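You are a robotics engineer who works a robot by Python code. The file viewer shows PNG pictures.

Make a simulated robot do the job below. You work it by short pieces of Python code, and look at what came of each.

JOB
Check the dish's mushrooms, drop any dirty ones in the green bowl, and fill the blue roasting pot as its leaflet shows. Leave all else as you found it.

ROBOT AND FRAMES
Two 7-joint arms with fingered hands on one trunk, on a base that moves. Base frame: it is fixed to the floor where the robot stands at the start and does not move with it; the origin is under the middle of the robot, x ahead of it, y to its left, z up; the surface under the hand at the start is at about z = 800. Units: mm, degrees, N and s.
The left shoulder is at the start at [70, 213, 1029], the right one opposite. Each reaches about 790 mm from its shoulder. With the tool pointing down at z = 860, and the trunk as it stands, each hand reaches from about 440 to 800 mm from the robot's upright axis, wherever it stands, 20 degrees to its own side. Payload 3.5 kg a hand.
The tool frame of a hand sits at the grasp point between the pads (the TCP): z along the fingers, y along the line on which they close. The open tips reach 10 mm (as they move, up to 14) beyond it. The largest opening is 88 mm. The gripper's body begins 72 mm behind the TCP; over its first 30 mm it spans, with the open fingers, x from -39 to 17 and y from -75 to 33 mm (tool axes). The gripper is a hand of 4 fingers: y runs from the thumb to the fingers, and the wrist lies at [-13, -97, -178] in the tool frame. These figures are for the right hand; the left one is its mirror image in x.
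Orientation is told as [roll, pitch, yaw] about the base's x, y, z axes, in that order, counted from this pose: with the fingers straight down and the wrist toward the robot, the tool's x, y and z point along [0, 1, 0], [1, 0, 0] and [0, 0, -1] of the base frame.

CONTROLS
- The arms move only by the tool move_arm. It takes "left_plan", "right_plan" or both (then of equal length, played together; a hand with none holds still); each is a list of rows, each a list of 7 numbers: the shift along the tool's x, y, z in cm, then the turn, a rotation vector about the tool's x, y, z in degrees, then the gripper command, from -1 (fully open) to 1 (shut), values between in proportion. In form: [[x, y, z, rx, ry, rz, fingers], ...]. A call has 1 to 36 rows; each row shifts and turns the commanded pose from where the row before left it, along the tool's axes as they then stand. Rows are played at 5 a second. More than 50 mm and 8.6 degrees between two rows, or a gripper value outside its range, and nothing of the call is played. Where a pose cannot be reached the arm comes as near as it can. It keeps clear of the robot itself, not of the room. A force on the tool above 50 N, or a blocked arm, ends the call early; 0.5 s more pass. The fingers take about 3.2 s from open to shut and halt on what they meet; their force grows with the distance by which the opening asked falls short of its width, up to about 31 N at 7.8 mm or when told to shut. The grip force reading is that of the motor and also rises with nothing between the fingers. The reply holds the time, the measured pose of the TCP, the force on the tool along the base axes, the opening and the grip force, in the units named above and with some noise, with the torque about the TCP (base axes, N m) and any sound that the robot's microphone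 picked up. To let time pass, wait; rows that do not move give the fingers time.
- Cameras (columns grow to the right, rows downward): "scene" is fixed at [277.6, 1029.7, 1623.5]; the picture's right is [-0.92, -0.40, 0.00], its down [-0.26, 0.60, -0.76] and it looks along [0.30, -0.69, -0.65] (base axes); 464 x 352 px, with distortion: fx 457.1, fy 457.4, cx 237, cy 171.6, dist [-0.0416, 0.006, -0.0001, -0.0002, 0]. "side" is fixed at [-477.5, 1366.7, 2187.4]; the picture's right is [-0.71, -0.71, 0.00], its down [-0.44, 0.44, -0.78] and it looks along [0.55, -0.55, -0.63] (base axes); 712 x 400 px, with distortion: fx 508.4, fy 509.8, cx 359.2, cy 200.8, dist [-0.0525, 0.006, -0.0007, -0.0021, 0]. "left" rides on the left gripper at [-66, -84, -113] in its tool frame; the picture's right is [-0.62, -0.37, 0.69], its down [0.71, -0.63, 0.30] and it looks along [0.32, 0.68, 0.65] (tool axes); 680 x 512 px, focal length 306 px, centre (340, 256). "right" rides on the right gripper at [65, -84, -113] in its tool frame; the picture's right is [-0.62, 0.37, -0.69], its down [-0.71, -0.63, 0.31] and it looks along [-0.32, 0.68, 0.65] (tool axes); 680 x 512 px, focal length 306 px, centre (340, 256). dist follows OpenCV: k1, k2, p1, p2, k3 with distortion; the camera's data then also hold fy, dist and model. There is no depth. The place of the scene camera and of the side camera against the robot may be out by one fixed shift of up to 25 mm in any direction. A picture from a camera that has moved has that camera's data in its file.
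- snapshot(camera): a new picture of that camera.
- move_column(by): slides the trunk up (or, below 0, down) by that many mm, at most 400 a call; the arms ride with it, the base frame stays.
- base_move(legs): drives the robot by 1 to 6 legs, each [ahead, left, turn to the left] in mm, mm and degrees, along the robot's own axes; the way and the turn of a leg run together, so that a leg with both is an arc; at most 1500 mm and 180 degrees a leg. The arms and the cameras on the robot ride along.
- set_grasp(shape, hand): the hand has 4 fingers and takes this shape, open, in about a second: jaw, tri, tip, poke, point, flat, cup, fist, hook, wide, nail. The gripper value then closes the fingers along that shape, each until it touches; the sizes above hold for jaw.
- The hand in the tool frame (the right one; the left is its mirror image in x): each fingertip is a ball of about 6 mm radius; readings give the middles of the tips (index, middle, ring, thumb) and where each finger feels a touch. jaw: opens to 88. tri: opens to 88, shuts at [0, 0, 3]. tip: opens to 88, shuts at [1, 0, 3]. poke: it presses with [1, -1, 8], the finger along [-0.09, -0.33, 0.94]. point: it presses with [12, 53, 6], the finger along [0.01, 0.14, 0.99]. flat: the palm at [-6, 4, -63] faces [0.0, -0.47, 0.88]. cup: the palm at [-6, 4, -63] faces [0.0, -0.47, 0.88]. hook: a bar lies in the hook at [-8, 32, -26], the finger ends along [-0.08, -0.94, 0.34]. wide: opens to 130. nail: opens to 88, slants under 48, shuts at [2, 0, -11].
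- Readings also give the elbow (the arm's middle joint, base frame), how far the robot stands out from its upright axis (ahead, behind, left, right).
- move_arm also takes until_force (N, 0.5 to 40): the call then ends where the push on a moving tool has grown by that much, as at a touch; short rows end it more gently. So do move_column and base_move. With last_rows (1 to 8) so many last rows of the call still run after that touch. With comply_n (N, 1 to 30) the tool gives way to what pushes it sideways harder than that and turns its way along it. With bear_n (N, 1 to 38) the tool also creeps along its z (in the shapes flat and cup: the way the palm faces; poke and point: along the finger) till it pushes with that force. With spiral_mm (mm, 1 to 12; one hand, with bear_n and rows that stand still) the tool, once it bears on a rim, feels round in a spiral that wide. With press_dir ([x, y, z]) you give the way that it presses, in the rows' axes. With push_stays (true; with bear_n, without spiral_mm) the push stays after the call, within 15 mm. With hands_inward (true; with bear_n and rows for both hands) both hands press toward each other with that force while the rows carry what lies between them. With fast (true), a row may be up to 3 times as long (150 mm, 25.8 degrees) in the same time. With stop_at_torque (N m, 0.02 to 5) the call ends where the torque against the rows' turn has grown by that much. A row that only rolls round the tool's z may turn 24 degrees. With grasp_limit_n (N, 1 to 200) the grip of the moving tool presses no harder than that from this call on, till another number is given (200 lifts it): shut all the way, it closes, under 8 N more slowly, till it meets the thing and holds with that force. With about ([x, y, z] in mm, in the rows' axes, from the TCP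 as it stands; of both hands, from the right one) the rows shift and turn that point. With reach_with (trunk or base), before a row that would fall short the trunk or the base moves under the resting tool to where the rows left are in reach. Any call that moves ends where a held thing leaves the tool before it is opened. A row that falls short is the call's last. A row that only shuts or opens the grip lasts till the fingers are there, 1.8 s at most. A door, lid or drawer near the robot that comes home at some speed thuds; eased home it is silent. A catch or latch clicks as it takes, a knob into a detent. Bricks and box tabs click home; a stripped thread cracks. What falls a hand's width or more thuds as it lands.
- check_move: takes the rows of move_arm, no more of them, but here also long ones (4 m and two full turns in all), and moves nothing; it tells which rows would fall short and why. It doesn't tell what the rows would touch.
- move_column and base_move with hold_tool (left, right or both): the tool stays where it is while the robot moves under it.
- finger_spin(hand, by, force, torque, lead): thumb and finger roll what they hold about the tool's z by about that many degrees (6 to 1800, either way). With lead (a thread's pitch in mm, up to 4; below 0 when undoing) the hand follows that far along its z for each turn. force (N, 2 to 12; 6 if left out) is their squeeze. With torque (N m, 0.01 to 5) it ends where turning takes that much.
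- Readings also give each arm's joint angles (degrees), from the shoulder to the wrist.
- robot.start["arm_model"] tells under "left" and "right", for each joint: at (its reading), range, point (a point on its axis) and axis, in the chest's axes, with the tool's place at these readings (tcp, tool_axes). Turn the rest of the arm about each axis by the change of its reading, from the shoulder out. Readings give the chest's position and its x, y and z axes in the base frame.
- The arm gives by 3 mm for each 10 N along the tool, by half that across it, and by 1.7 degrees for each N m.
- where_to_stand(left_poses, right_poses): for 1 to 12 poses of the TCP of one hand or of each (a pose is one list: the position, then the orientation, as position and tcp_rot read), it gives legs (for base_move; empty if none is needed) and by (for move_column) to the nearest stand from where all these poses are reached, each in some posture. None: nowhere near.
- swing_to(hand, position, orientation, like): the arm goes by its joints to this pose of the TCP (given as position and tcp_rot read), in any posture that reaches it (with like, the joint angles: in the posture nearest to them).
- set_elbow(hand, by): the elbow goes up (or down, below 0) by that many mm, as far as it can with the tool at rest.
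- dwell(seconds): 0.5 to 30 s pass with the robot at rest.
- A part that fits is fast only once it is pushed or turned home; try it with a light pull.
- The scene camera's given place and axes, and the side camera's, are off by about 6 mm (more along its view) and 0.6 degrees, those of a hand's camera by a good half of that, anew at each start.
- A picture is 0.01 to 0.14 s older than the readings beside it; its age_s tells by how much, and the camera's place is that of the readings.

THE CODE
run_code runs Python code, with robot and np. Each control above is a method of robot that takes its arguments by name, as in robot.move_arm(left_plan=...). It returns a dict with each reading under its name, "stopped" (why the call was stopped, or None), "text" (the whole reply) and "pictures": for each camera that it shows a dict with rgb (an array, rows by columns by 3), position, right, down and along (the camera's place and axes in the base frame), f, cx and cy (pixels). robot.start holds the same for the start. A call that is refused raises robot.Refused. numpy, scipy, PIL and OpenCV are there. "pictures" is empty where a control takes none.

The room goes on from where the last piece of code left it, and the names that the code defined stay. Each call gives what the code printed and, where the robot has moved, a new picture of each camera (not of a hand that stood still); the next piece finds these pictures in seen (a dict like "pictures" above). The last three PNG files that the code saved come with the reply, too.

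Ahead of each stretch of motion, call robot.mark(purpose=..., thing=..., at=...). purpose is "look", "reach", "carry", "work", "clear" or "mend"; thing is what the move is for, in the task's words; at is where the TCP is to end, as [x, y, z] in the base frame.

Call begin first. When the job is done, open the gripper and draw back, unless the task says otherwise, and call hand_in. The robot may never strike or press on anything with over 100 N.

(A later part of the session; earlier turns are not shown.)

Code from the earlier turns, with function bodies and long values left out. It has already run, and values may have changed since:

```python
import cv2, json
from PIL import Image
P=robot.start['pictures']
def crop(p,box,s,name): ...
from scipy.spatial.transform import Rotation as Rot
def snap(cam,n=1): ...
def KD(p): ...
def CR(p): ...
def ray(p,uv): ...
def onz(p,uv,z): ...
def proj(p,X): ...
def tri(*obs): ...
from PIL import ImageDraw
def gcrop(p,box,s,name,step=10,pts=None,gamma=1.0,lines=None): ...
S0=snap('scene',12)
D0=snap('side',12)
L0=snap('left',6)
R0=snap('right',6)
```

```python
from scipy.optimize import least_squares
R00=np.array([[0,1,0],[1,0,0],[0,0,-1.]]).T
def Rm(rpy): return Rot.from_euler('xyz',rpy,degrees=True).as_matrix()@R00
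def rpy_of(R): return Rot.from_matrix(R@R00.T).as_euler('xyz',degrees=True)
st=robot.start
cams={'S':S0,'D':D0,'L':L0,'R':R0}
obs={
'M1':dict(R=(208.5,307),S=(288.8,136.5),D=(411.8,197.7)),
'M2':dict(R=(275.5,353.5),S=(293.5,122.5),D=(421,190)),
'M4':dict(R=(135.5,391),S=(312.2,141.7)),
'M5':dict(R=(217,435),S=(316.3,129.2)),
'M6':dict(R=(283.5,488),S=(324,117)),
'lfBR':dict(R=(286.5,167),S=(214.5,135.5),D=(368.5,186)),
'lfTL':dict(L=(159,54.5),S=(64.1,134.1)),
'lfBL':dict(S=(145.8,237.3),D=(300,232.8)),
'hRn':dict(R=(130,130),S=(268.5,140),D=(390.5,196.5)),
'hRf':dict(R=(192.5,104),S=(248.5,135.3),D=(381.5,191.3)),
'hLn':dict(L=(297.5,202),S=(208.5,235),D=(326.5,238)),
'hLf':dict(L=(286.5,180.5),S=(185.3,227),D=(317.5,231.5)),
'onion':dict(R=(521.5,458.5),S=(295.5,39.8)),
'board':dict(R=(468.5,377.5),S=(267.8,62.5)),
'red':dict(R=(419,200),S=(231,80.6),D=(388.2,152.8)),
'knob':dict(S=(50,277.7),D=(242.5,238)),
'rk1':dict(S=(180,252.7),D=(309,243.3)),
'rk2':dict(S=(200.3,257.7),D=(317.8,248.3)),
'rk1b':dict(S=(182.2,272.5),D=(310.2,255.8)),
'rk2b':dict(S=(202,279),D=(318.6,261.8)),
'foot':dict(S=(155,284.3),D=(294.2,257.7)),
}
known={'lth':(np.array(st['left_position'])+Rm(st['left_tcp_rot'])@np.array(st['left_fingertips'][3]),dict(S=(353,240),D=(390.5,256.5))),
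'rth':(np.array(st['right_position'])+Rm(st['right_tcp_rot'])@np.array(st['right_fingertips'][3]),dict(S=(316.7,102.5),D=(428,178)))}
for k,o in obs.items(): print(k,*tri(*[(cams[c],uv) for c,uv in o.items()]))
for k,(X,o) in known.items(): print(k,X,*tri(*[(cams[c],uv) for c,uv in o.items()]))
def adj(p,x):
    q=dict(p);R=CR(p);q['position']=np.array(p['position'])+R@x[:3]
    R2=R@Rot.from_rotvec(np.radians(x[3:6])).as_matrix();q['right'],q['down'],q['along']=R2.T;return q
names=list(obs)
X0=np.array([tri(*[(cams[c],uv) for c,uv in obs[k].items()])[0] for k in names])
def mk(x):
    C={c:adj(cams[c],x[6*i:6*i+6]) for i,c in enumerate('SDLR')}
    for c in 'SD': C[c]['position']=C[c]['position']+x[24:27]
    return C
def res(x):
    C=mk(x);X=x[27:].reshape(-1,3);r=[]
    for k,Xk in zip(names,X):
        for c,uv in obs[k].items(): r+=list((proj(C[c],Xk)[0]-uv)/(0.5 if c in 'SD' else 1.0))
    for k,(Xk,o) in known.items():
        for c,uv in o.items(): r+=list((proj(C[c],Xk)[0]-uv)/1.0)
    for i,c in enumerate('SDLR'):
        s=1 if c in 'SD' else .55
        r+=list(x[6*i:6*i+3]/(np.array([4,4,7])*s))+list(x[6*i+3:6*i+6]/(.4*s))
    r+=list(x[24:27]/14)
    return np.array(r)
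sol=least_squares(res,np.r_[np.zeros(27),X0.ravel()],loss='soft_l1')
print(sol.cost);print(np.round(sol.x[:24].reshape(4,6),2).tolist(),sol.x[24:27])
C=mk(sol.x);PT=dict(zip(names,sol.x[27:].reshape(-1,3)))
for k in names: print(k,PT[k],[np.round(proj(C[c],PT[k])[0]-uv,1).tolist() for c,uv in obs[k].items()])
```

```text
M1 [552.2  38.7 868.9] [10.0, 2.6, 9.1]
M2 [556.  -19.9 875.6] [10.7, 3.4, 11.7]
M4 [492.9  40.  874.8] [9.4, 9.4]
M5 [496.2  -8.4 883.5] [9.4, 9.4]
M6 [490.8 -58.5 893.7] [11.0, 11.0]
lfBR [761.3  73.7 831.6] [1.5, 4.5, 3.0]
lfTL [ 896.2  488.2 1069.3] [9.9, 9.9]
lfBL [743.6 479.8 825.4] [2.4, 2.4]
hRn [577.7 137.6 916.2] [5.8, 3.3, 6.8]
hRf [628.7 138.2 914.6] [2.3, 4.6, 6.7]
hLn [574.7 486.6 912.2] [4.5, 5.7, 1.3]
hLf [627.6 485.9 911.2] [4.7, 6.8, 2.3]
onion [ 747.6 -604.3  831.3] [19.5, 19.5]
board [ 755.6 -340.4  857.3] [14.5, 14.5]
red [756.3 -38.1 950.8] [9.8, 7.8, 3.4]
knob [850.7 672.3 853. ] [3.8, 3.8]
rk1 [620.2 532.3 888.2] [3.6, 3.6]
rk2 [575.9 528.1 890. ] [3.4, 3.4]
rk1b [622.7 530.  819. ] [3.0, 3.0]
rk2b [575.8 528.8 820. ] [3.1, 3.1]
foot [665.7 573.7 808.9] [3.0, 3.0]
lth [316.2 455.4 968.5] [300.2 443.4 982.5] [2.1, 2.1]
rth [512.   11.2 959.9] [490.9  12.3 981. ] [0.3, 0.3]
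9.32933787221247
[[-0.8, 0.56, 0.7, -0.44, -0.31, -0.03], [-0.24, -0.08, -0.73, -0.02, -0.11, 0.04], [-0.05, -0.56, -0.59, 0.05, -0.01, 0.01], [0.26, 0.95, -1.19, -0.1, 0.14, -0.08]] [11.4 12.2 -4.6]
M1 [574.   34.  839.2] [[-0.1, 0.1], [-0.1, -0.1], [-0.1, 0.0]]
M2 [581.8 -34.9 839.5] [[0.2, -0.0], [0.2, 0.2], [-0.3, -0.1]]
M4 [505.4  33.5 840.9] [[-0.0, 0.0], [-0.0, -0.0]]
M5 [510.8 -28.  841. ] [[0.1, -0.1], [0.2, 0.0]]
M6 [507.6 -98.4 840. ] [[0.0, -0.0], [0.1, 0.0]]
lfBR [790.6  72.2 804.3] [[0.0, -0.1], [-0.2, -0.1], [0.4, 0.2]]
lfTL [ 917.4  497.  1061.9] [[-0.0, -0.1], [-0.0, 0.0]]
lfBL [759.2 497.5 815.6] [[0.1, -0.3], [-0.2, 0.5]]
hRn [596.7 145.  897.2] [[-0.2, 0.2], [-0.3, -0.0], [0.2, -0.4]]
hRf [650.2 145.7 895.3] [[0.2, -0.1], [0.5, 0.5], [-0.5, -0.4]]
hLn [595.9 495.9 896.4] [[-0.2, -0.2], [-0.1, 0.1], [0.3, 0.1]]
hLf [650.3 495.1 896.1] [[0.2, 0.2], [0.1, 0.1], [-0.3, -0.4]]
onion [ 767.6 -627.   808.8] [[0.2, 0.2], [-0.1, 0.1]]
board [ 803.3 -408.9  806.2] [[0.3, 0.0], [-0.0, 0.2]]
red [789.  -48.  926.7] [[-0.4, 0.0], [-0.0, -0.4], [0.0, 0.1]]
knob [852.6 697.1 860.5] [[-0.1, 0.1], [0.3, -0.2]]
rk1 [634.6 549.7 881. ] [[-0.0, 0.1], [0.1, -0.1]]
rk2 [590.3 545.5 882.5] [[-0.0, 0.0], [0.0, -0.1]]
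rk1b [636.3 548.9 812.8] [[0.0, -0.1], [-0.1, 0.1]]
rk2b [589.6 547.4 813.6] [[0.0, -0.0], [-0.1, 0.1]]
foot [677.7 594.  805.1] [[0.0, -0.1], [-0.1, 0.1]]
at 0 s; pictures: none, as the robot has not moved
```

```python
CAL={'scene':sol.x[0:6],'side':sol.x[6:12],'left':sol.x[12:18],'right':sol.x[18:24]};SH=sol.x[24:27].copy()
def cal(p,cam):
    q=adj(p,CAL[cam])
    if cam in('scene','side'): q['position']=q['position']+SH
    return q
def un(pts,s,off): return [(x/s+off[0]-.5,y/s+off[1]-.5) for x,y in pts]
def fit_ell(data,x0,zfix=None,circle=False):
    def f(x):
        cx,cy,z,a,b,th=x
        if zfix is not None: z=zfix
        if circle: b=a
        r=[]
        for p,uvs in data:
            for uv in uvs:
                X=onz(p,uv,z)[:2]-[cx,cy];c,s=np.cos(np.radians(th)),np.sin(np.radians(th))
                u=c*X[0]+s*X[1];v=-s*X[0]+c*X[1]
                k=np.hypot(u/b,v/a);r.append((k-1)*k/np.hypot(u/b**2,v/a**2))
        return np.array(r)
    s=least_squares(f,x0);return s.x,s.fun
potS=un([(127,520),(140,450),(200,358),(300,283),(400,243),(500,231),(600,248),(680,305),(720,380),(722,450),(690,540),(620,625),(540,683),(440,717),(350,726),(250,708),(180,665),(140,600)],6,(160,100))
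potD=un([(794,230),(820,170),(880,117),(960,78),(1060,63),(1140,82),(1187,130),(1187,180),(1150,232),(1080,285),(1000,313),(920,321),(850,306),(808,272)],6,(190,180))
potL=un([(1025,0),(900,170),(790,352),(720,505),(685,650),(688,735),(720,780),(770,795),(850,780),(1000,677),(1130,565),(1255,440)],4.5,(140,0))
potR=un([(0,147),(200,196),(380,213),(500,192),(580,143),(620,60),(620,10)],3.5,(0,0))
print('pot',*fit_ell([(C['S'],potS),(C['D'],potD),(C['L'],potL),(C['R'],potR)],[623,320,910,150,100,0]))
flS=un([(175,637),(230,550),(300,484),(400,432),(500,418),(600,440),(680,505)],6,(160,100))
flD=un([(832,285),(880,238),(960,198),(1050,183),(1140,200)],6,(190,180))
flL=un([(962,690),(1000,575),(1100,420),(1255,258)],4.5,(140,0))
flR=un([(320,0),(380,92),(425,180)],3.5,(0,0))
print('floor',*fit_ell([(C['S'],flS),(C['D'],flD),(C['L'],flL),(C['R'],flR)],[623,320,805,140,100,0],zfix=805))
rkS=un([(541,650),(560,550),(600,472),(680,368),(760,306),(840,272),(910,264),(980,280),(1050,330),(1088,410),(1093,490),(1075,575),(1042,650)],5,(0,220))
rkD=un([(395,660),(410,607),(460,540),(540,485),(630,455),(700,452),(760,478),(790,530),(782,590),(740,650),(660,708),(560,742),(480,745),(420,718)],6,(190,180))
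print('rack',*fit_ell([(C['S'],rkS),(C['D'],rkD)],[610,680,812,135,90,0]))
ldS=un([(0,370),(80,258),(200,168),(320,110),(430,90),(520,108),(580,165),(595,250),(575,345),(520,445),(430,540),(330,612),(240,650)],5,(0,220))
ldD=un([(101,480),(115,425),(170,360),(260,302),(350,274),(440,268),(520,292),(549,345),(535,410),(480,470),(400,522),(300,555),(200,558),(130,530)],6,(190,180))
print('lid',*fit_ell([(C['S'],ldS),(C['D'],ldD)],[852,697,812,150,100,0]))
bwS=un([(500,770),(530,825),(620,868),(720,880),(810,866),(865,830),(876,790),(850,745),(790,710),(680,687),(600,692)],9,(250,0))
bwR=un([(203,740),(215,650),(260,530),(320,445),(400,396),(470,425),(530,510),(575,630),(595,740)],5,(330,360))
print('bowl',*fit_ell([(C['S'],bwS),(C['R'],bwR)],[540,-250,850,70,70,0],circle=True))
for uv in un([(393,615),(452,655)],6,(190,180)): print('rack handle L',onz(C['D'],uv,880))
for uv in un([(402,690),(456,735)],6,(190,180)): print('rack handle L base',onz(C['D'],uv,812))
for uv in [(183,247),(263,337),(478,94),(490,180),(380,259)]: print('table',onz(C['D'],uv,800))
for uv in un([(690,1015),(1190,5)],6,(160,100)): print('table',onz(C['S'],uv,800))
print('M3',onz(C['S'],(302.2,112.5),840))
print('lfTR',tri((C['S'],(160.3,46.8)),(C['D'],(343,125))))
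# leaflet rectification
def rect(p,O,U,V,w,h,s):
    u,v=np.meshgrid(np.arange(int(w*s))/s,np.arange(int(h*s))/s)
    X=O+u[...,None]*U+v[...,None]*V
    uv=proj(p,X.reshape(-1,3)).reshape(u.shape+(2,)).astype(np.float32)
    return cv2.remap(np.ascontiguousarray(p['rgb']),uv[...,0],uv[...,1],cv2.INTER_CUBIC)
LO=PT['lfTL'];LV=np.array([790.6,497,804.3])-LO;LH=np.linalg.norm(LV);LV/=LH;LU=np.array([0,-1.,0])
print(onz(C['S'],(145.8,237.3),804),onz(C['D'],(300,232.8),804))
BL=onz(C['S'],(145.8,237.3),804);LV=BL-LO;LH=np.linalg.norm(LV);LV/=LH;LU=PT['lfBR']-BL;LW=np.linalg.norm(LU);LU/=LW;print(LH,LW,LU@LV)
Image.fromarray(rect(C['S'],LO,LU,LV,LW,LH,3)).save('a.png')
Image.fromarray(rect(C['R'],LO+LU*LW/2,LU,LV,LW/2,LH,4)).save('b.png')
```

```text
pot [621.8 321.5 911.5 147.6 107.7   1. ] [ 0.1  1.7  1.6 -0.  -0.5 -1.   0.2 -0.6  0.6  0.8  1.2  1.6  2.8  1.4  0.9  0.9  0.8 -0.5 -0.3 -2.1 -3.  -1.  -0.7 -2.3 -0.7  0.5 -1.3  0.7  0.2  0.3 -0.1
 -1.2 -0.5  0.3  1.5  1.8 -0.4 -0.3 -1.1 -1.  -0.  -3.3 -2.8 -1.   0.5  0.6  0.6  0.4  0.9  1.7  1.4]
floor [  624.4   317.5 -6760.6   144.5   106.     -2.9] [-4.5 -4.6 -2.3  0.7  0.1 -0.9  0.3 -3.4 -1.7 -0.1 -0.2  0.7 -0.2  6.7  6.7  1.4  1.1  0.5 -0.1]
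rack [607.8 674.  807.4 134.3  98.4   3.8] [-0.3  0.7 -0.6  0.1  0.6  0.5 -0.4 -1.4  0.2  0.9  0.7 -0.1 -0.8  0.5 -1.  -0.6 -0.2  0.3  1.3 -0.8 -0.8  0.8  0.7 -0.3 -1.3  0.3  0.9]
lid [865.3 689.5 797.2 154.4 117.   -2.7] [-4.7 -0.5 -2.4 -1.2 -0.4  0.1  0.2 -0.6  0.4  1.  -0.5 -1.5 -4.4  1.4  0.9  1.   3.2  2.   0.9  1.1 -1.9  0.4 -0.   2.   2.3  1.1  0.3]
bowl [  540.9  -236.5   861.6    65.5    70.  11448.9] [ 2.   1.5  0.1 -1.1 -1.1 -1.  -0.4  1.   1.6  2.4  2.8  0.1  1.3  0.3 -0.6  0.3 -1.  -2.9 -2.9 -2.6]
rack handle L [619.8 805.  880. ]
rack handle L [571.8 799.1 880. ]
rack handle L base [624.8 805.9 812. ]
rack handle L base [575.3 803.8 812. ]
table [1034.7  863.2  800. ]
table [471.7 893.3 800. ]
table [  965.  -1028.2   800. ]
table [ 434.9 -358.7  800. ]
table [446.5 363.9 800. ]
table [461.4 451.7 800. ]
table [ 442.1 -296.3  800. ]
M3 [574.8 -95.4 840. ]
lfTR (array([ 928.8,   93.1, 1070. ]), [0.5, 0.5])
[765.7 490.4 804. ] [771.  487.6 804. ]
299.2942349091125 418.93964845625067 -0.008567897208215113
at 0 s; pictures: a.png, b.png
```

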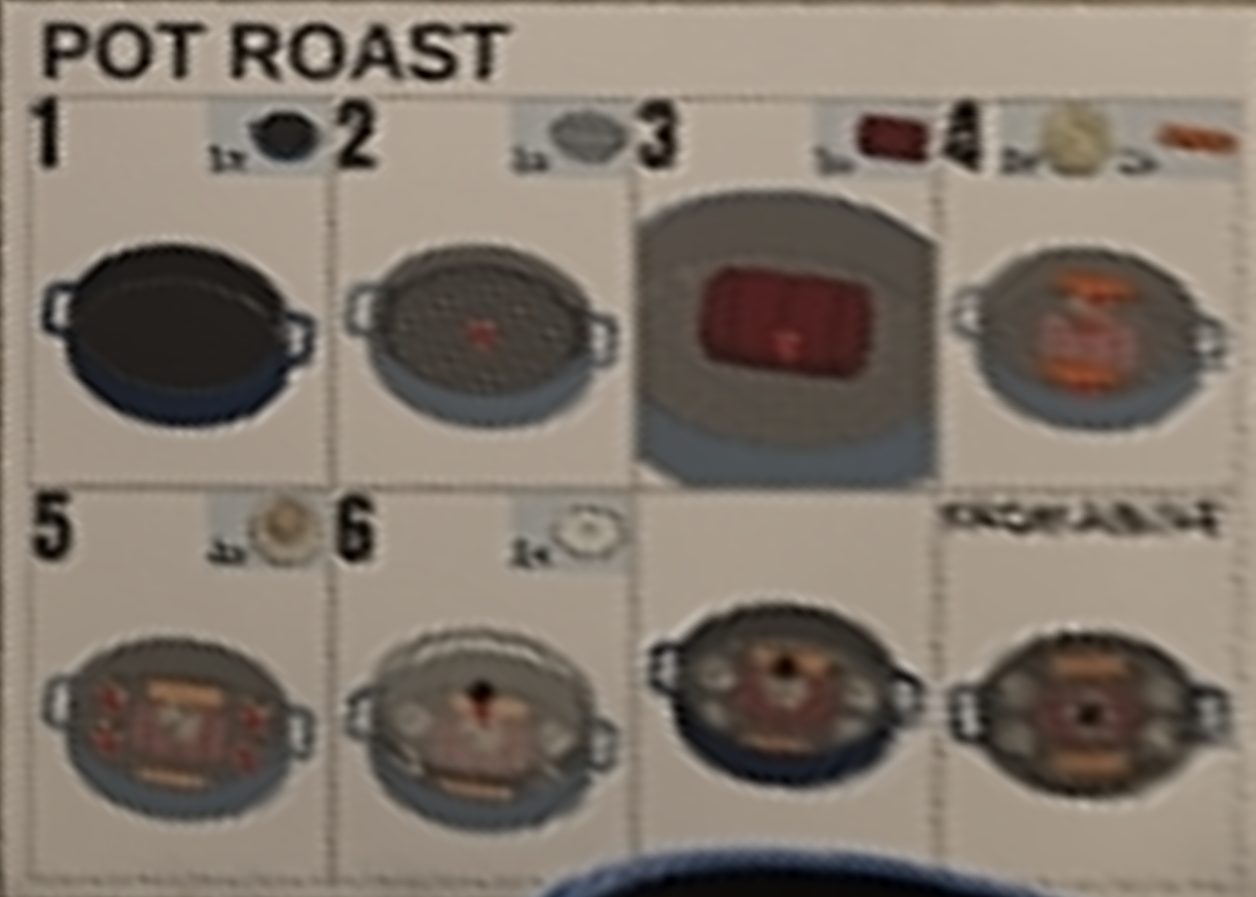

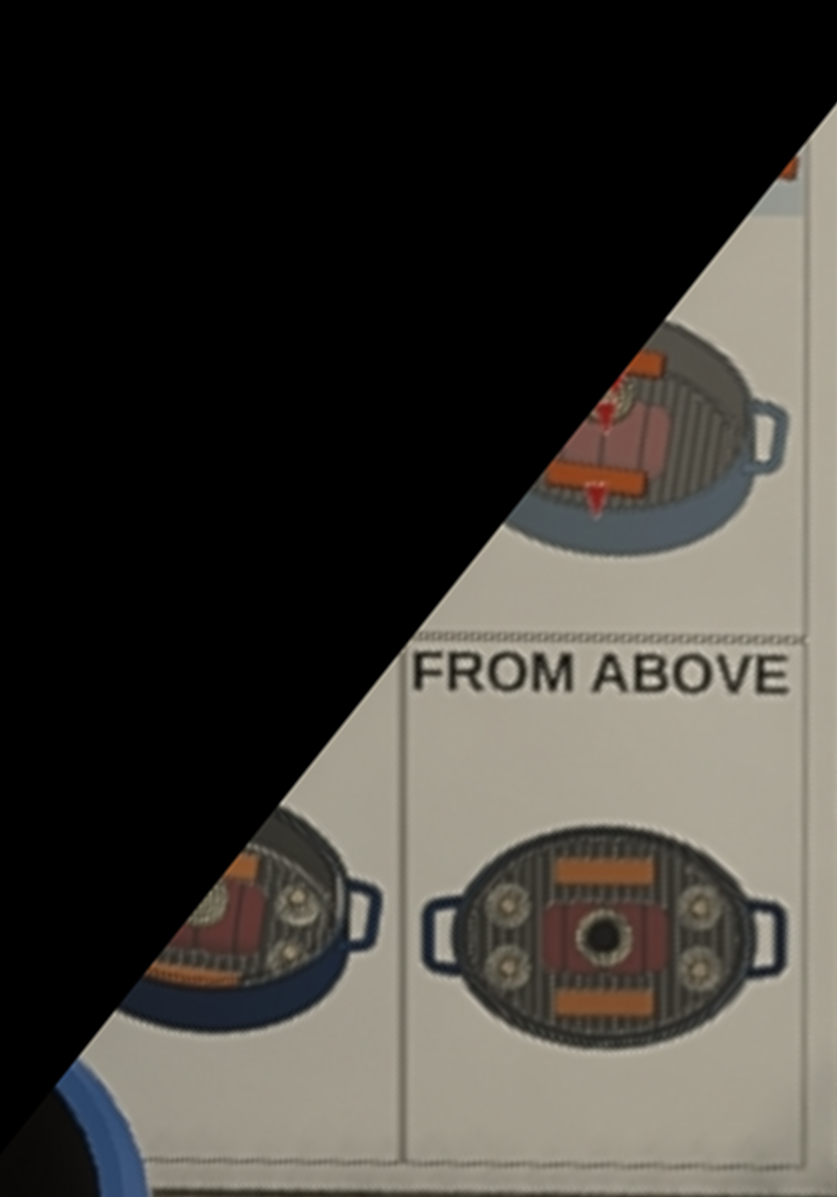

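```python
def height_on_axis(p,uv,xy):
    o,d=ray(p,uv);t=((np.array(xy)-o[:2])@d[:2])/(d[:2]@d[:2]);return o+t*d
for k,uv in dict(M1=(201.5,310),M4=(130,391.5),M5=(209.5,434),M2=(268.5,355)).items(): print(k,height_on_axis(C['R'],uv,PT[k][:2]))
print('stem',fit_ell([(C['R'],un([(688,275),(700,240),(735,226),(772,268),(760,302),(725,316)],3.5,(0,230)))],[574,34,839,9,9,0],zfix=839.5,circle=True)[0])
print('cap',fit_ell([(C['R'],un([(587,295),(620,220),(695,193),(760,215),(791,285),(760,352),(685,383),(615,355)],3.5,(0,230)))],[574,34,839,9,9,0],zfix=820,circle=True)[0])
print('stem base', onz(C['R'],un([(663,280)],3.5,(0,230))[0],824),onz(C['R'],un([(663,280)],3.5,(0,230))[0],828))
last=robot.start
KEYS=['position','tcp_rot','ft_force','torque','width','grasp_force']
def show(r,hands=('left','right')):
    print('t',r['clock'],'stopped:',r['stopped'],'base',r['robot x, y, heading'],'chest',r['chest position'])
    for h in hands: print(h,*[f"{k}={r[h+'_'+k]}" for k in KEYS if h+'_'+k in r],'q',r.get(h+'_joint angles'))
    for k in r:
        if k not in robot.start: print('  ',k,r[k])
def pose(h,r=None):
    r=r or last; return np.array(r[h+'_position'],float),Rm(r[h+'_tcp_rot'])
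def gv(w): return float(np.clip(1-w/44.,-1,1))
GR={'left':-1.,'right':-1.}
def dense(p0,R0_,g0,wps,blend):
    # wps: (pos, rpy or matrix or None, grip value or None); returns densely sampled, corner-rounded path, 200 samples a leg
    Ps=[np.array(p0,float)];Rs=[R0_];Gs=[g0]
    for w in wps:
        Ps.append(np.array(w[0],float));o=w[1] if len(w)>1 else None
        Rs.append(Rs[-1] if o is None else (np.array(o) if np.ndim(o)==2 else Rm(o)));Gs.append(Gs[-1] if len(w)<3 or w[2] is None else w[2])
    Q=[Rot.from_matrix(R).as_quat() for R in Rs]
    for i in range(1,len(Q)):
        if Q[i]@Q[i-1]<0: Q[i]=-Q[i]
    V=np.array([np.r_[p,q,g] for p,q,g in zip(Ps,Q,Gs)]);n=len(V)-1
    Ls=[max(np.linalg.norm(Ps[i+1]-Ps[i]),1e-6) for i in range(n)]
    s=np.linspace(0,n,200*n+1);out=np.array([np.interp(s,np.arange(n+1),V[:,j]) for j in range(8)]).T
    for i in range(1,n):
        bl=blend[i-1] if np.ndim(blend) else blend
        a=min(.5,bl/Ls[i-1]);b=min(.5,bl/Ls[i])
        if bl<=0: continue
        A=V[i]+(V[i-1]-V[i])*a;B=V[i]+(V[i+1]-V[i])*b;m=(s>i-a)&(s<i+b)
        t=np.interp(s[m],[i-a,i,i+b],[0,.5,1])[:,None];out[m]=(1-t)**2*A+2*t*(1-t)*V[i]+t**2*B
    return out
def plan(paths,v=40,w=7.5,blend=40,acc=14,vend=None,frm=None):
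    Ds={h:dense(*(frm[h] if frm else pose(h)),GR[h],wps,blend) for h,wps in paths.items()}
    cost=0
    for h,D in Ds.items():
        r=Rot.from_quat(D[:,3:7]);da=np.degrees((r[:-1].inv()*r[1:]).magnitude())
        cost=np.maximum(cost,np.maximum.reduce([np.linalg.norm(np.diff(D[:,:3],axis=0),axis=1),da*v/w,np.abs(np.diff(D[:,7]))*v/0.125]))
    cs=np.r_[0,np.cumsum(cost+1e-9)];L=cs[-1]
    ss=np.linspace(0,L,2001);sm=(ss[1:]+ss[:-1])/2
    vel=np.minimum.reduce([np.full_like(sm,v),np.sqrt(2*acc*sm),np.sqrt(2*(vend or acc)*(L-sm))])
    tt=np.r_[0,np.cumsum(np.diff(ss)/vel)];N=max(1,int(np.ceil(tt[-1])))
    sk=np.interp(np.linspace(0,tt[-1],N+1),tt,ss);out={}
    for h,D in Ds.items():
        K=np.array([np.interp(sk,cs,D[:,j]) for j in range(8)]).T;r=Rot.from_quat(K[:,3:7]);rows=[]
        for i in range(N):
            rows.append([*(r[i].inv().apply(K[i+1,:3]-K[i,:3])/10),*np.degrees((r[i].inv()*r[i+1]).as_rotvec()),float(np.clip(K[i+1,7],-1,1))])
        out[h]=[[float(x) for x in row] for row in rows]
    return out
def upd(r):
    global last
    last={**last,**r}; return r
def play(rows,quiet=False,**kw):
    N=len(next(iter(rows.values())))
    for i in range(0,N,36):
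        r=upd(robot.move_arm(**{h+'_plan':x[i:i+36] for h,x in rows.items()},**kw))
        for h,x in rows.items(): GR[h]=x[i:i+36][-1][6]
        if r['stopped']: break
    if not quiet: print('rows',N); show({**{k:last[k] for k in robot.start},**r},rows.keys())
    return r
def go(h,wps,v=40,w=7.5,blend=40,acc=14,vend=None,**kw): return play(plan({h:wps},v,w,blend,acc,vend),**kw)
def chk(paths,**k):
    rows=plan(paths,**k);print(len(next(iter(rows.values()))),'rows:',robot.check_move(**{h+'_plan':x[:36] for h,x in rows.items()})['text'])
def grip(h,g,n=1,**kw):
    hs=[h] if isinstance(h,str) else h
    return play({x:[[0,0,0,0,0,0,g]]*n for x in hs},**kw)
chk({'right':[([582,-33,875],[0,0,0],gv(40)),([582,-33,836],)]})
chk({'right':[([541,-234,900],[0,0,0],gv(40)),([541,-234,860],)]})
```

```text
M1 [574.1  34.2 826.2]
M4 [505.3  33.5 827.4]
M5 [510.5 -28.1 828.8]
M2 [581.6 -35.1 828.1]
stem [ 574.    34.2  839.     9.5    9.  1780.1]
cap [ 574.3   34.6  839.    22.3    9.  1843.6]
stem base [568.9  41.3 824. ] [567.4  41.9 828. ]
13 rows: every row is in reach
right fingertips at the last pose, as now bent (base frame): [[630.0, -30.0, 834.0], [631.0, -44.0, 833.0], [631.0, -58.0, 836.0], [531.0, -35.0, 835.0]]
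13 rows: every row is in reach
right fingertips at the last pose, as now bent (base frame): [[589.0, -231.0, 857.0], [590.0, -245.0, 856.0], [590.0, -259.0, 859.0], [490.0, -236.0, 858.0]]
at 0 s; pictures: scene, side
```

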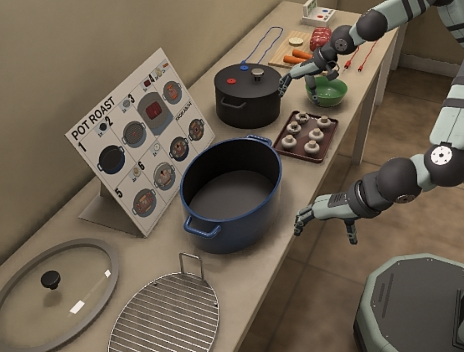

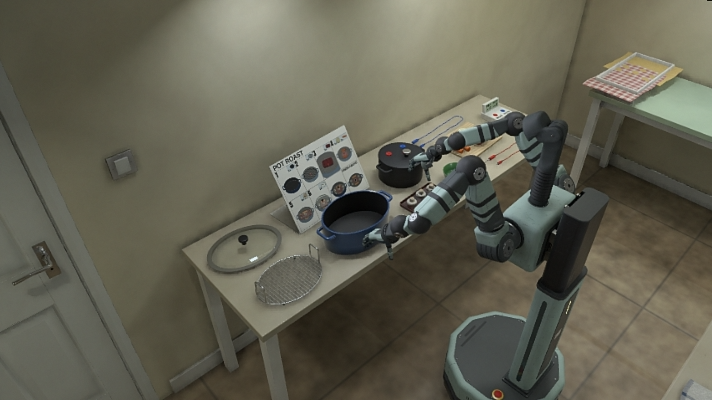

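```python
robot.mark(purpose='reach',thing='dirty mushroom',at=[582,-33,838])
r=go('right',[([582,-33,872],[0,0,0],gv(40))])
print(r['text'])
R1=snap('right',4);S1=snap('scene',8);D1=snap('side',8)
gcrop(R1,(0,150,460,512),2.8,'a.png',step=20,pts=proj(cal(R1,'right'),[PT[k] for k in ['M1','M2','M4','M5','M6']]+[[574.8,-95.4,840]]))
gcrop(S1,(260,60,360,160),10,'b.png')
```

```text
rows 12
t 3.5 stopped: None base [-1.5, 4.5, 0.1] chest [4.4, 1.9, 1028.8]
right position=[581.0, -35.3, 871.4] tcp_rot=[-0.1, 0.1, 0.0] ft_force=[0.3, 0.3, 0.0] torque=[0.01, 0.0, 0.02] width=40.0 grasp_force=0.1 q [128.9, 3.5, 47.5, 90.0, 47.7, -1.8, -3.5]
   right joints allow a turn about the tool's z of [50.0, -130.0]
clock: 3.5
left_position: [365.8, 455.9, 969.8]
left_tcp_rot: [-0.1, 0.2, -0.1]
left_ft_force: [0.1, 0.7, 0.5]
left_torque: [0.0, 0.02, 0.0]
left_width: 87.7
left_grasp_force: 0.0
left_shape: jaw
left_fingertips: [[-5.1, 48.0, 1.9], [8.5, 49.7, 2.9], [23.4, 50.1, -0.1], [-0.7, -49.9, 1.3]]
left_joint angles: [160.6, 4.4, -71.3, 118.1, -55.7, -20.0, -32.9]
left_elbow: [177.6, 263.0, 1300.6]
right_position: [581.0, -35.3, 871.4]
right_tcp_rot: [-0.1, 0.1, 0.0]
right_ft_force: [0.3, 0.3, 0.0]
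right_torque: [0.01, 0.0, 0.02]
right_width: 40.0
right_grasp_force: 0.1
right_shape: jaw
right_fingertips: [[5.7, 25.4, 2.4], [-9.5, 25.9, 3.2], [-23.5, 27.2, 0.6], [-0.2, -26.3, 3.1]]
right_joint angles: [128.9, 3.5, 47.5, 90.0, 47.7, -1.8, -3.5]
right_elbow: [313.4, -208.6, 1199.2]
right joints allow a turn about the tool's z of: [50.0, -130.0]
trunk travel left (down, up): [-592.0, 248.0]
robot x, y, heading: [-1.5, 4.5, 0.1]
stands out: [637.0, 265.0, 518.0, 280.0]
chest position: [4.4, 1.9, 1028.8]
chest axes: [[1.0, 0.0, -0.0028], [0.0, 1.0, -0.0012], [0.0028, 0.0012, 1.0]]
at 4 s; pictures: scene, right, side, a.png, b.png
```

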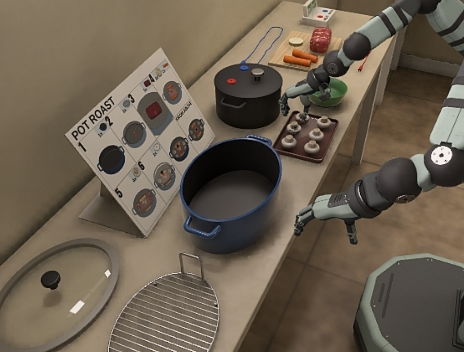

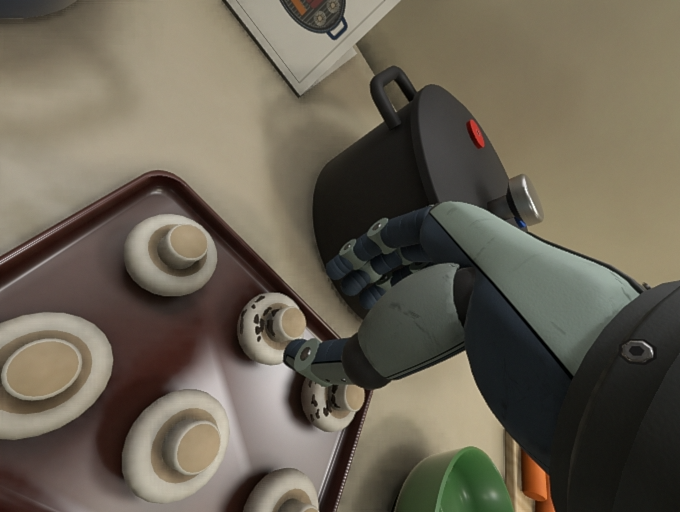

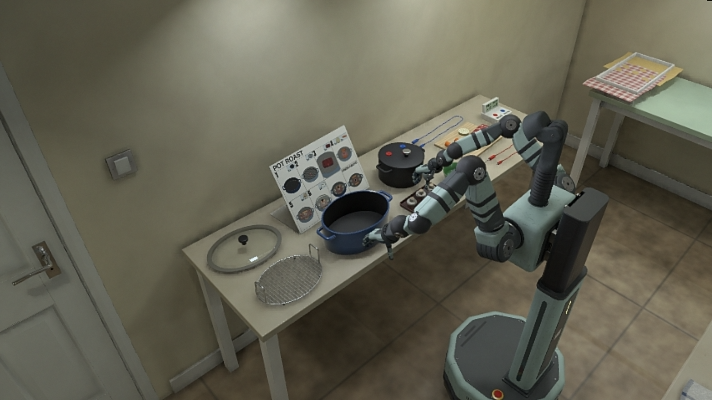

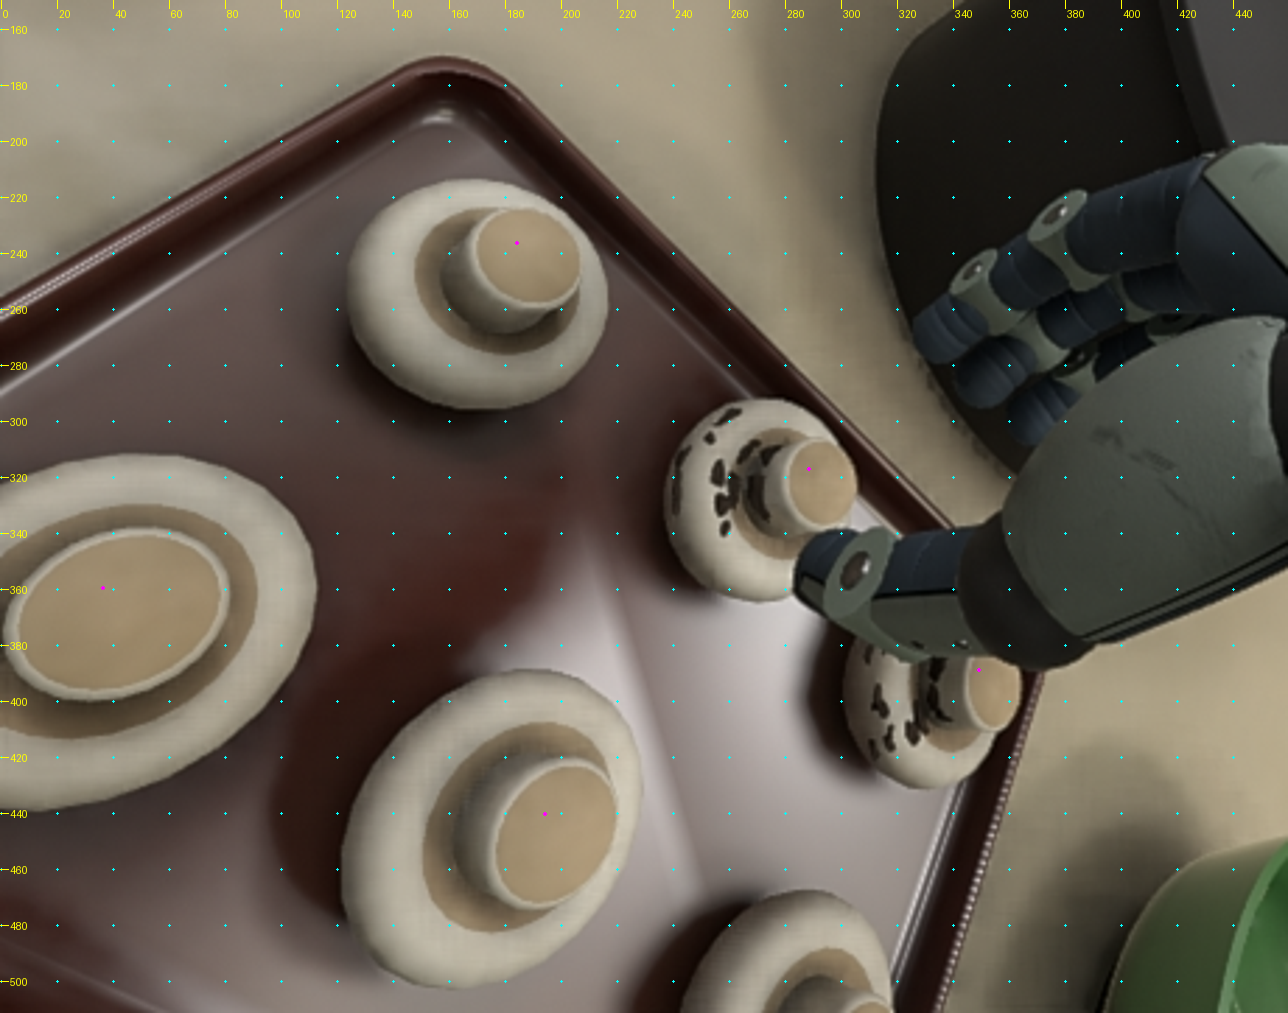

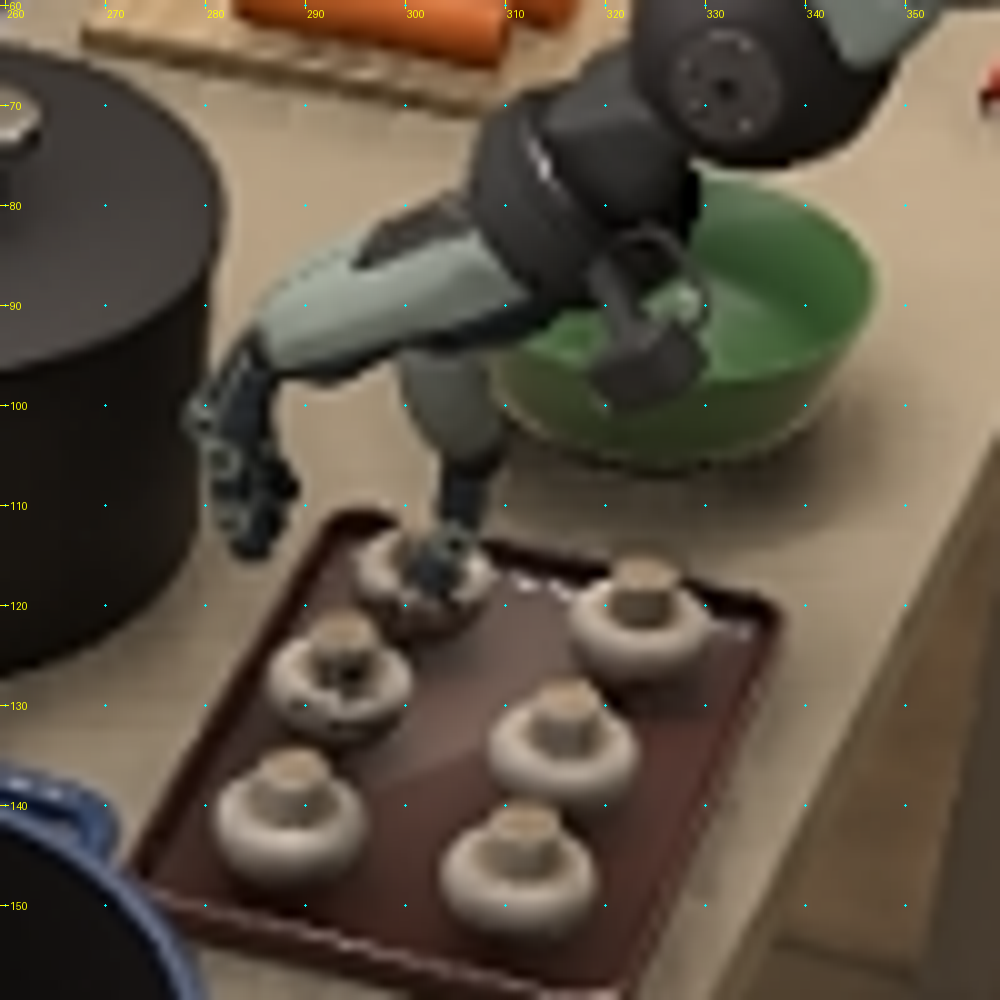

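```python
for i in range(5):
    r=robot.snapshot(camera='right');p=r['pictures']['right'];print(p['position'],p['along'].tolist(),list(r.keys()))
print(R1['position'],seen['right']['position'],R0['position'],P['right']['position'])
o1=dict(zip(['M1','M2','M3','M4','M5'],un([(527,255),(822,480),(993,692),(116,614),(556,833)],2.8,(0,150))))
for k in ['M1','M2','M4','M5']: print(k,PT[k],tri((cal(R1,'right'),o1[k]),(C['R'],obs[k]['R'])),tri((cal(R1,'right'),o1[k]),(C['S'],obs[k]['S'])),onz(cal(R1,'right'),o1[k],840),onz(R1,o1[k],840))
print(onz(cal(R1,'right'),o1['M3'],840))
def tips(h,r=None):
    r=r or last;p,R=pose(h,r);return p+np.array(r[h+'_fingertips'])@R.T
gcrop(R1,(260,200,420,400),6,'a.png',step=20,pts=proj(R1,tips('right')))
gcrop(S1,(260,60,360,160),10,'b.png',pts=proj(C['S'],tips('right')))
```

```text
[496.4  30.  983.8] [0.6831, -0.3266, -0.6532] ['stopped', 'text', 'taken', 'pictures']
[496.4  30.  983.8] [0.6831, -0.3266, -0.6532] ['stopped', 'text', 'taken', 'pictures']
[496.4  30.  983.8] [0.6831, -0.3266, -0.6532] ['stopped', 'text', 'taken', 'pictures']
[496.4  30.  983.8] [0.6831, -0.3266, -0.6532] ['stopped', 'text', 'taken', 'pictures']
[496.4  30.  983.8] [0.6831, -0.3266, -0.6532] ['stopped', 'text', 'taken', 'pictures']
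[496.4  30.  983.8] [496.4  30.  983.8] [ 477.2   76.8 1072.9] [ 477.2   76.8 1072.9]
M1 [574.   34.  839.2] (array([578.9,  31.9, 828.6]), [0.4, 0.4]) (array([574.5,  31.6, 837.1]), [0.2, 0.2]) [573.2  31.5 840. ] [574.1  32.5 840. ]
M2 [581.8 -34.9 839.5] (array([584. , -38.7, 835.1]), [1.7, 1.7]) (array([583.9, -40.2, 836.2]), [0.0, 0.0]) [581.6 -38.4 840. ] [582.4 -37.  840. ]
M4 [505.4  33.5 840.9] (array([505.9,  30.9, 828.3]), [1.1, 1.1]) (array([505. ,  30.6, 838.7]), [0.8, 0.8]) [504.1  30.5 840. ] [505.4  31.4 840. ]
M5 [510.8 -28.  841. ] (array([510.7, -31.3, 836.9]), [1.5, 1.5]) (array([511. , -31.9, 838.3]), [1.1, 1.1]) [509.8 -31.4 840. ] [511.  -30.1 840. ]
[ 573.3 -101.4  840. ]
at 4 s; pictures: a.png, b.png
```

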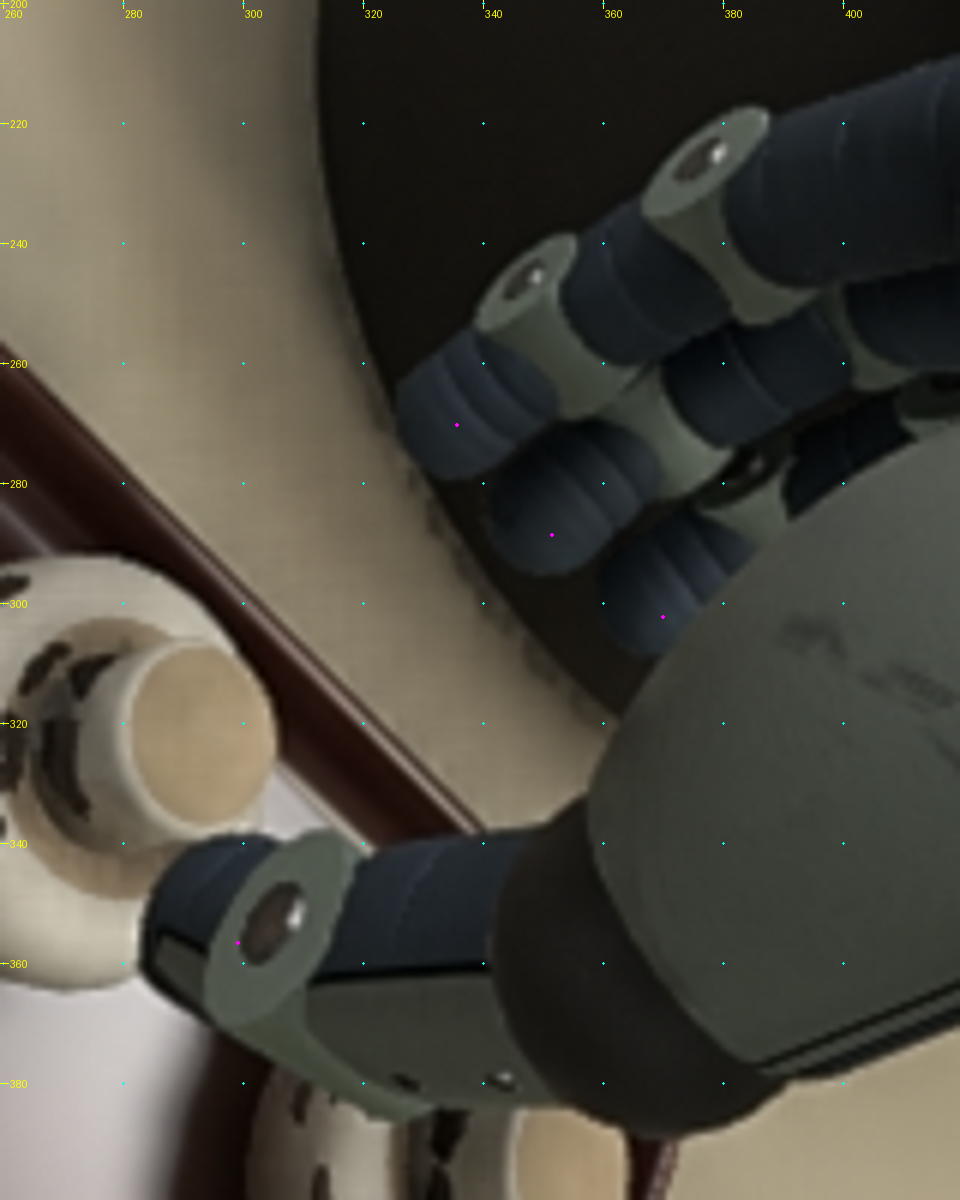

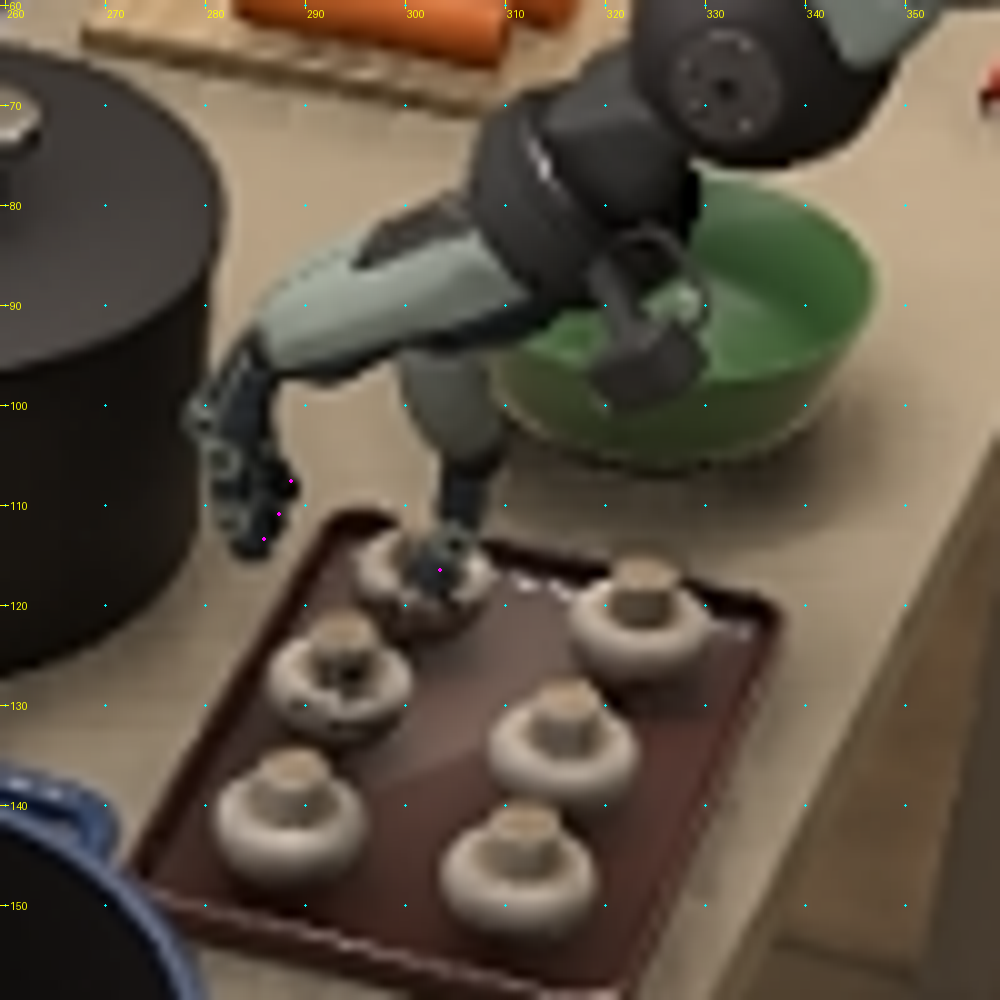

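```python
PICS={'S':('scene',S0),'D':('side',D0),'L':('left',L0),'R':('right',R0),'R1':('right',R1)}
for k,uv in o1.items(): obs.setdefault(k,{})['R1']=uv
obs['M3'].update(S=(302.2,112.5),D=(430.5,184.5))
obs['lfBR']['R1']=(299.5,96);obs['red']['R1']=(477,133.5)
for i,uv in enumerate([(335.3,269.5),(350,286),(368,299.5),(297,353)]): known['rt%d'%i]=(tips('right')[i],{'R1':uv})
known['ri']=(tips('right')[0],{'S':(284.8,113.3)})
CN=['scene','side','left','right']
def fproj(p,X):
    x=(X-p['position'])@CR(p);x=x[:2]/x[2]
    if 'dist' in p:
        k1,k2,p1,p2,_=p['dist'];r2=x@x;a,b=x
        x=x*(1+k1*r2+k2*r2*r2)+np.array([2*p1*a*b+p2*(r2+2*a*a),p1*(r2+2*b*b)+2*p2*a*b])
    return x*[p['f'],p.get('fy',p['f'])]+[p['cx'],p['cy']]
def BA(verbose=True):
    global C,PT,SH
    names=[k for k in obs if len(obs[k])>1];hp=[k for k,(c,_) in PICS.items() if c in('left','right')];n0=27+6*len(hp)
    def mk(x,noise=True):
        C={}
        for k,(c,p) in PICS.items():
            i=CN.index(c);d=x[6*i:6*i+6]
            if k in hp and noise: j=27+6*hp.index(k);d=d+x[j:j+6]
            C[k]=adj(p,d)
            if i<2: C[k]['position']=C[k]['position']+x[24:27]
        return C
    def res(x):
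        C=mk(x);C0=mk(x,False);r=[]
        for k,Xk in zip(names,x[n0:].reshape(-1,3)):
            for c,uv in obs[k].items(): r+=list((fproj(C[c],Xk)-uv)/(0.7 if c in hp else .4))
        for k,(Xk,o) in known.items():
            for c,uv in o.items(): r+=list((fproj(C0[c],Xk)-uv)/1.0)
        for i in range(4):
            s=1 if i<2 else .55
            r+=list(x[6*i:6*i+3]/(np.array([4,4,7])*s))+list(x[6*i+3:6*i+6]/(.4*s))
        r+=list(x[24:27]/14)+list((x[27:n0].reshape(-1,6)/[.7,.7,.7,.12,.12,.12]).ravel())
        return np.array(r)
    x0=np.r_[np.concatenate([CAL[c] for c in CN]),SH,np.zeros(6*len(hp))];C=mk(x0)
    X0=np.array([tri(*[(C[c],uv) for c,uv in obs[k].items()])[0] for k in names])
    s=least_squares(res,np.r_[x0,X0.ravel()],loss='soft_l1',max_nfev=25)
    C=mk(s.x);PT=dict(zip(names,s.x[n0:].reshape(-1,3)));SH=s.x[24:27].copy()
    for i,c in enumerate(CN): CAL[c]=s.x[6*i:6*i+6]
    print('cost',s.cost,{c:np.round(CAL[c],2).tolist() for c in CN},SH);print(np.round(s.x[27:n0].reshape(-1,6),2).tolist())
    if verbose:
        for k in names: print(k,PT[k],max(np.abs(fproj(C[c],PT[k])-uv).max() for c,uv in obs[k].items()).round(1))
BA()
```

```text
cost 22.127816488866788 {'scene': [-0.42, 0.46, 3.04, -0.32, -0.18, -0.05], 'side': [-0.92, -0.12, -2.88, 0.03, 0.03, 0.03], 'left': [0.01, -0.73, -0.6, 0.06, -0.0, 0.02], 'right': [0.19, 0.8, -0.93, -0.15, 0.21, -0.17]} [11.9 16.2 -3.8]
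[[0.0, -0.07, -0.02, 0.02, -0.0, 0.01], [0.44, 0.86, -0.17, -0.15, 0.12, -0.0], [-0.78, -0.83, 0.2, 0.07, -0.05, -0.03]]
M1 [573.1  32.4 840.4] 0.3
M2 [581.1 -36.5 841.1] 0.5
M4 [504.7  31.4 841.2] 0.7
M5 [510.2 -29.4 842.2] 0.3
M6 [506.8 -99.8 841.5] 0.0
lfBR [790.4  69.4 804.2] 0.4
lfTL [ 917.4  496.5 1062. ] 0.1
lfBL [759.2 496.3 815.3] 0.5
hRn [596.3 143.  897.3] 0.3
hRf [649.7 143.6 895.3] 0.6
hLn [595.6 495.3 896.7] 0.2
hLf [650.1 494.6 896.5] 0.4
onion [ 766.1 -630.5  811.3] 0.1
board [ 802.8 -413.   807.4] 0.2
red [790.8 -53.9 925. ] 2.2
knob [850.8 697.4 862.6] 0.3
rk1 [634.5 549.2 881.1] 0.1
rk2 [590.2 544.9 882.5] 0.0
rk1b [636.2 548.2 812.8] 0.1
rk2b [589.5 546.6 813.5] 0.1
foot [677.4 593.4 805.4] 0.1
M3 [ 575.  -101.9  837.9] 0.6
at 4 s; pictures: none, as the robot has not moved
```

```python
r=go('right',[([581.3,-35.6,838.5],[0,0,0],gv(34))],v=20,acc=10)
r=grip('right',1,2,grasp_limit_n=8)
print(r['right_fingertips'])
```

```text
rows 4
t 4.7 stopped: None base [-1.5, 4.5, 0.1] chest [4.4, 1.9, 1028.8]
right position=[580.7, -35.0, 839.2] tcp_rot=[0.0, -0.3, 0.0] ft_force=[-0.2, 0.6, -1.1] torque=[0.02, -0.03, 0.01] width=34.3 grasp_force=0.1 q [125.4, 2.9, 46.0, 91.0, 45.8, 2.7, -2.1]
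   right joints allow a turn about the tool's z of [50.0, -120.0]
rows 2
t 6.7 stopped: None base [-1.5, 4.5, 0.1] chest [4.4, 1.9, 1028.8]
right position=[580.8, -34.9, 839.7] tcp_rot=[0.0, -0.3, 0.0] ft_force=[0.5, 0.5, 0.5] torque=[-0.02, -0.01, -0.01] width=9.5 grasp_force=5.4 q [125.4, 2.9, 46.0, 90.9, 45.8, 2.7, -2.2]
   left_mean force [-0.15, 0.05, 0.13]
   right_mean force [0.11, -0.08, 0.29]
   right_touch [[3.0, 5.1, 1.7], [-7.4, 6.0, 4.3], None, [0.3, -10.8, 3.3]]
   right joints allow a turn about the tool's z of [50.0, -120.0]
[[5.1, 8.2, 3.2], [-8.8, 9.2, 3.9], [-22.8, 1.6, 0.8], [0.8, -14.8, 3.0]]
at 7 s; pictures: scene, right, side
```

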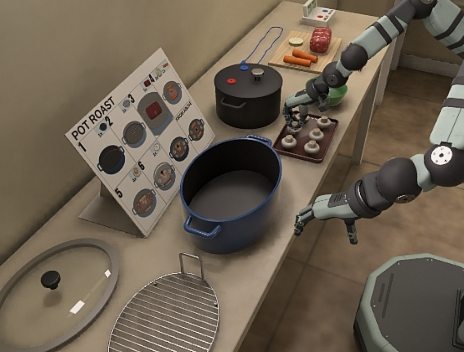

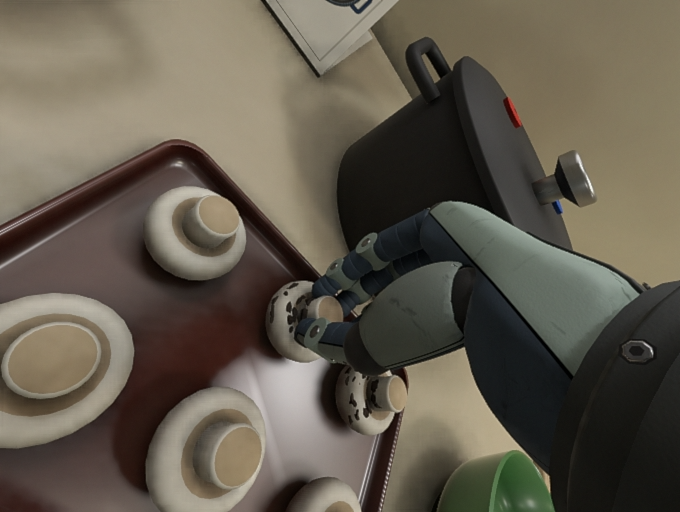

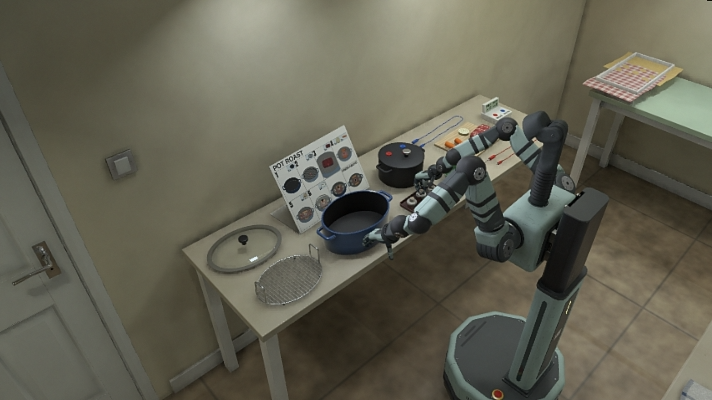

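```python
S2=snap('scene',10);R2=snap('right',3);last2=dict(last)
robot.mark(purpose='carry',thing='dirty mushroom',at=[542,-255,852])
r=go('right',[([578,-37,900],[0,0,0]),([556,-150,922],[0,0,0]),([542,-253,918],[0,0,0]),([542,-255,852],[0,0,0])],blend=40)
R3=snap('right',3);S3=snap('scene',8)
gcrop(S2,(260,65,360,165),10,'a.png',gamma=.7)
gcrop(S3,(260,20,380,130),9,'b.png')
```

```text
rows 11
t 9.8 stopped: None base [-1.5, 4.5, 0.1] chest [2.0, 0.1, 1030.1]
right position=[542.3, -254.0, 849.9] tcp_rot=[0.0, 0.0, 0.0] ft_force=[0.1, 0.4, -0.1] torque=[-0.02, 0.02, -0.01] width=8.5 grasp_force=6.0 q [137.9, 40.4, 32.0, 110.3, 39.0, 7.6, -28.1]
   right_touch [[3.4, 5.4, 3.5], [-7.3, 5.0, 3.9], None, [0.0, -10.8, 3.0]]
   right joints allow a turn about the tool's z of [250.0, -230.0]
at 10 s; pictures: scene, right, side, a.png, b.png
```

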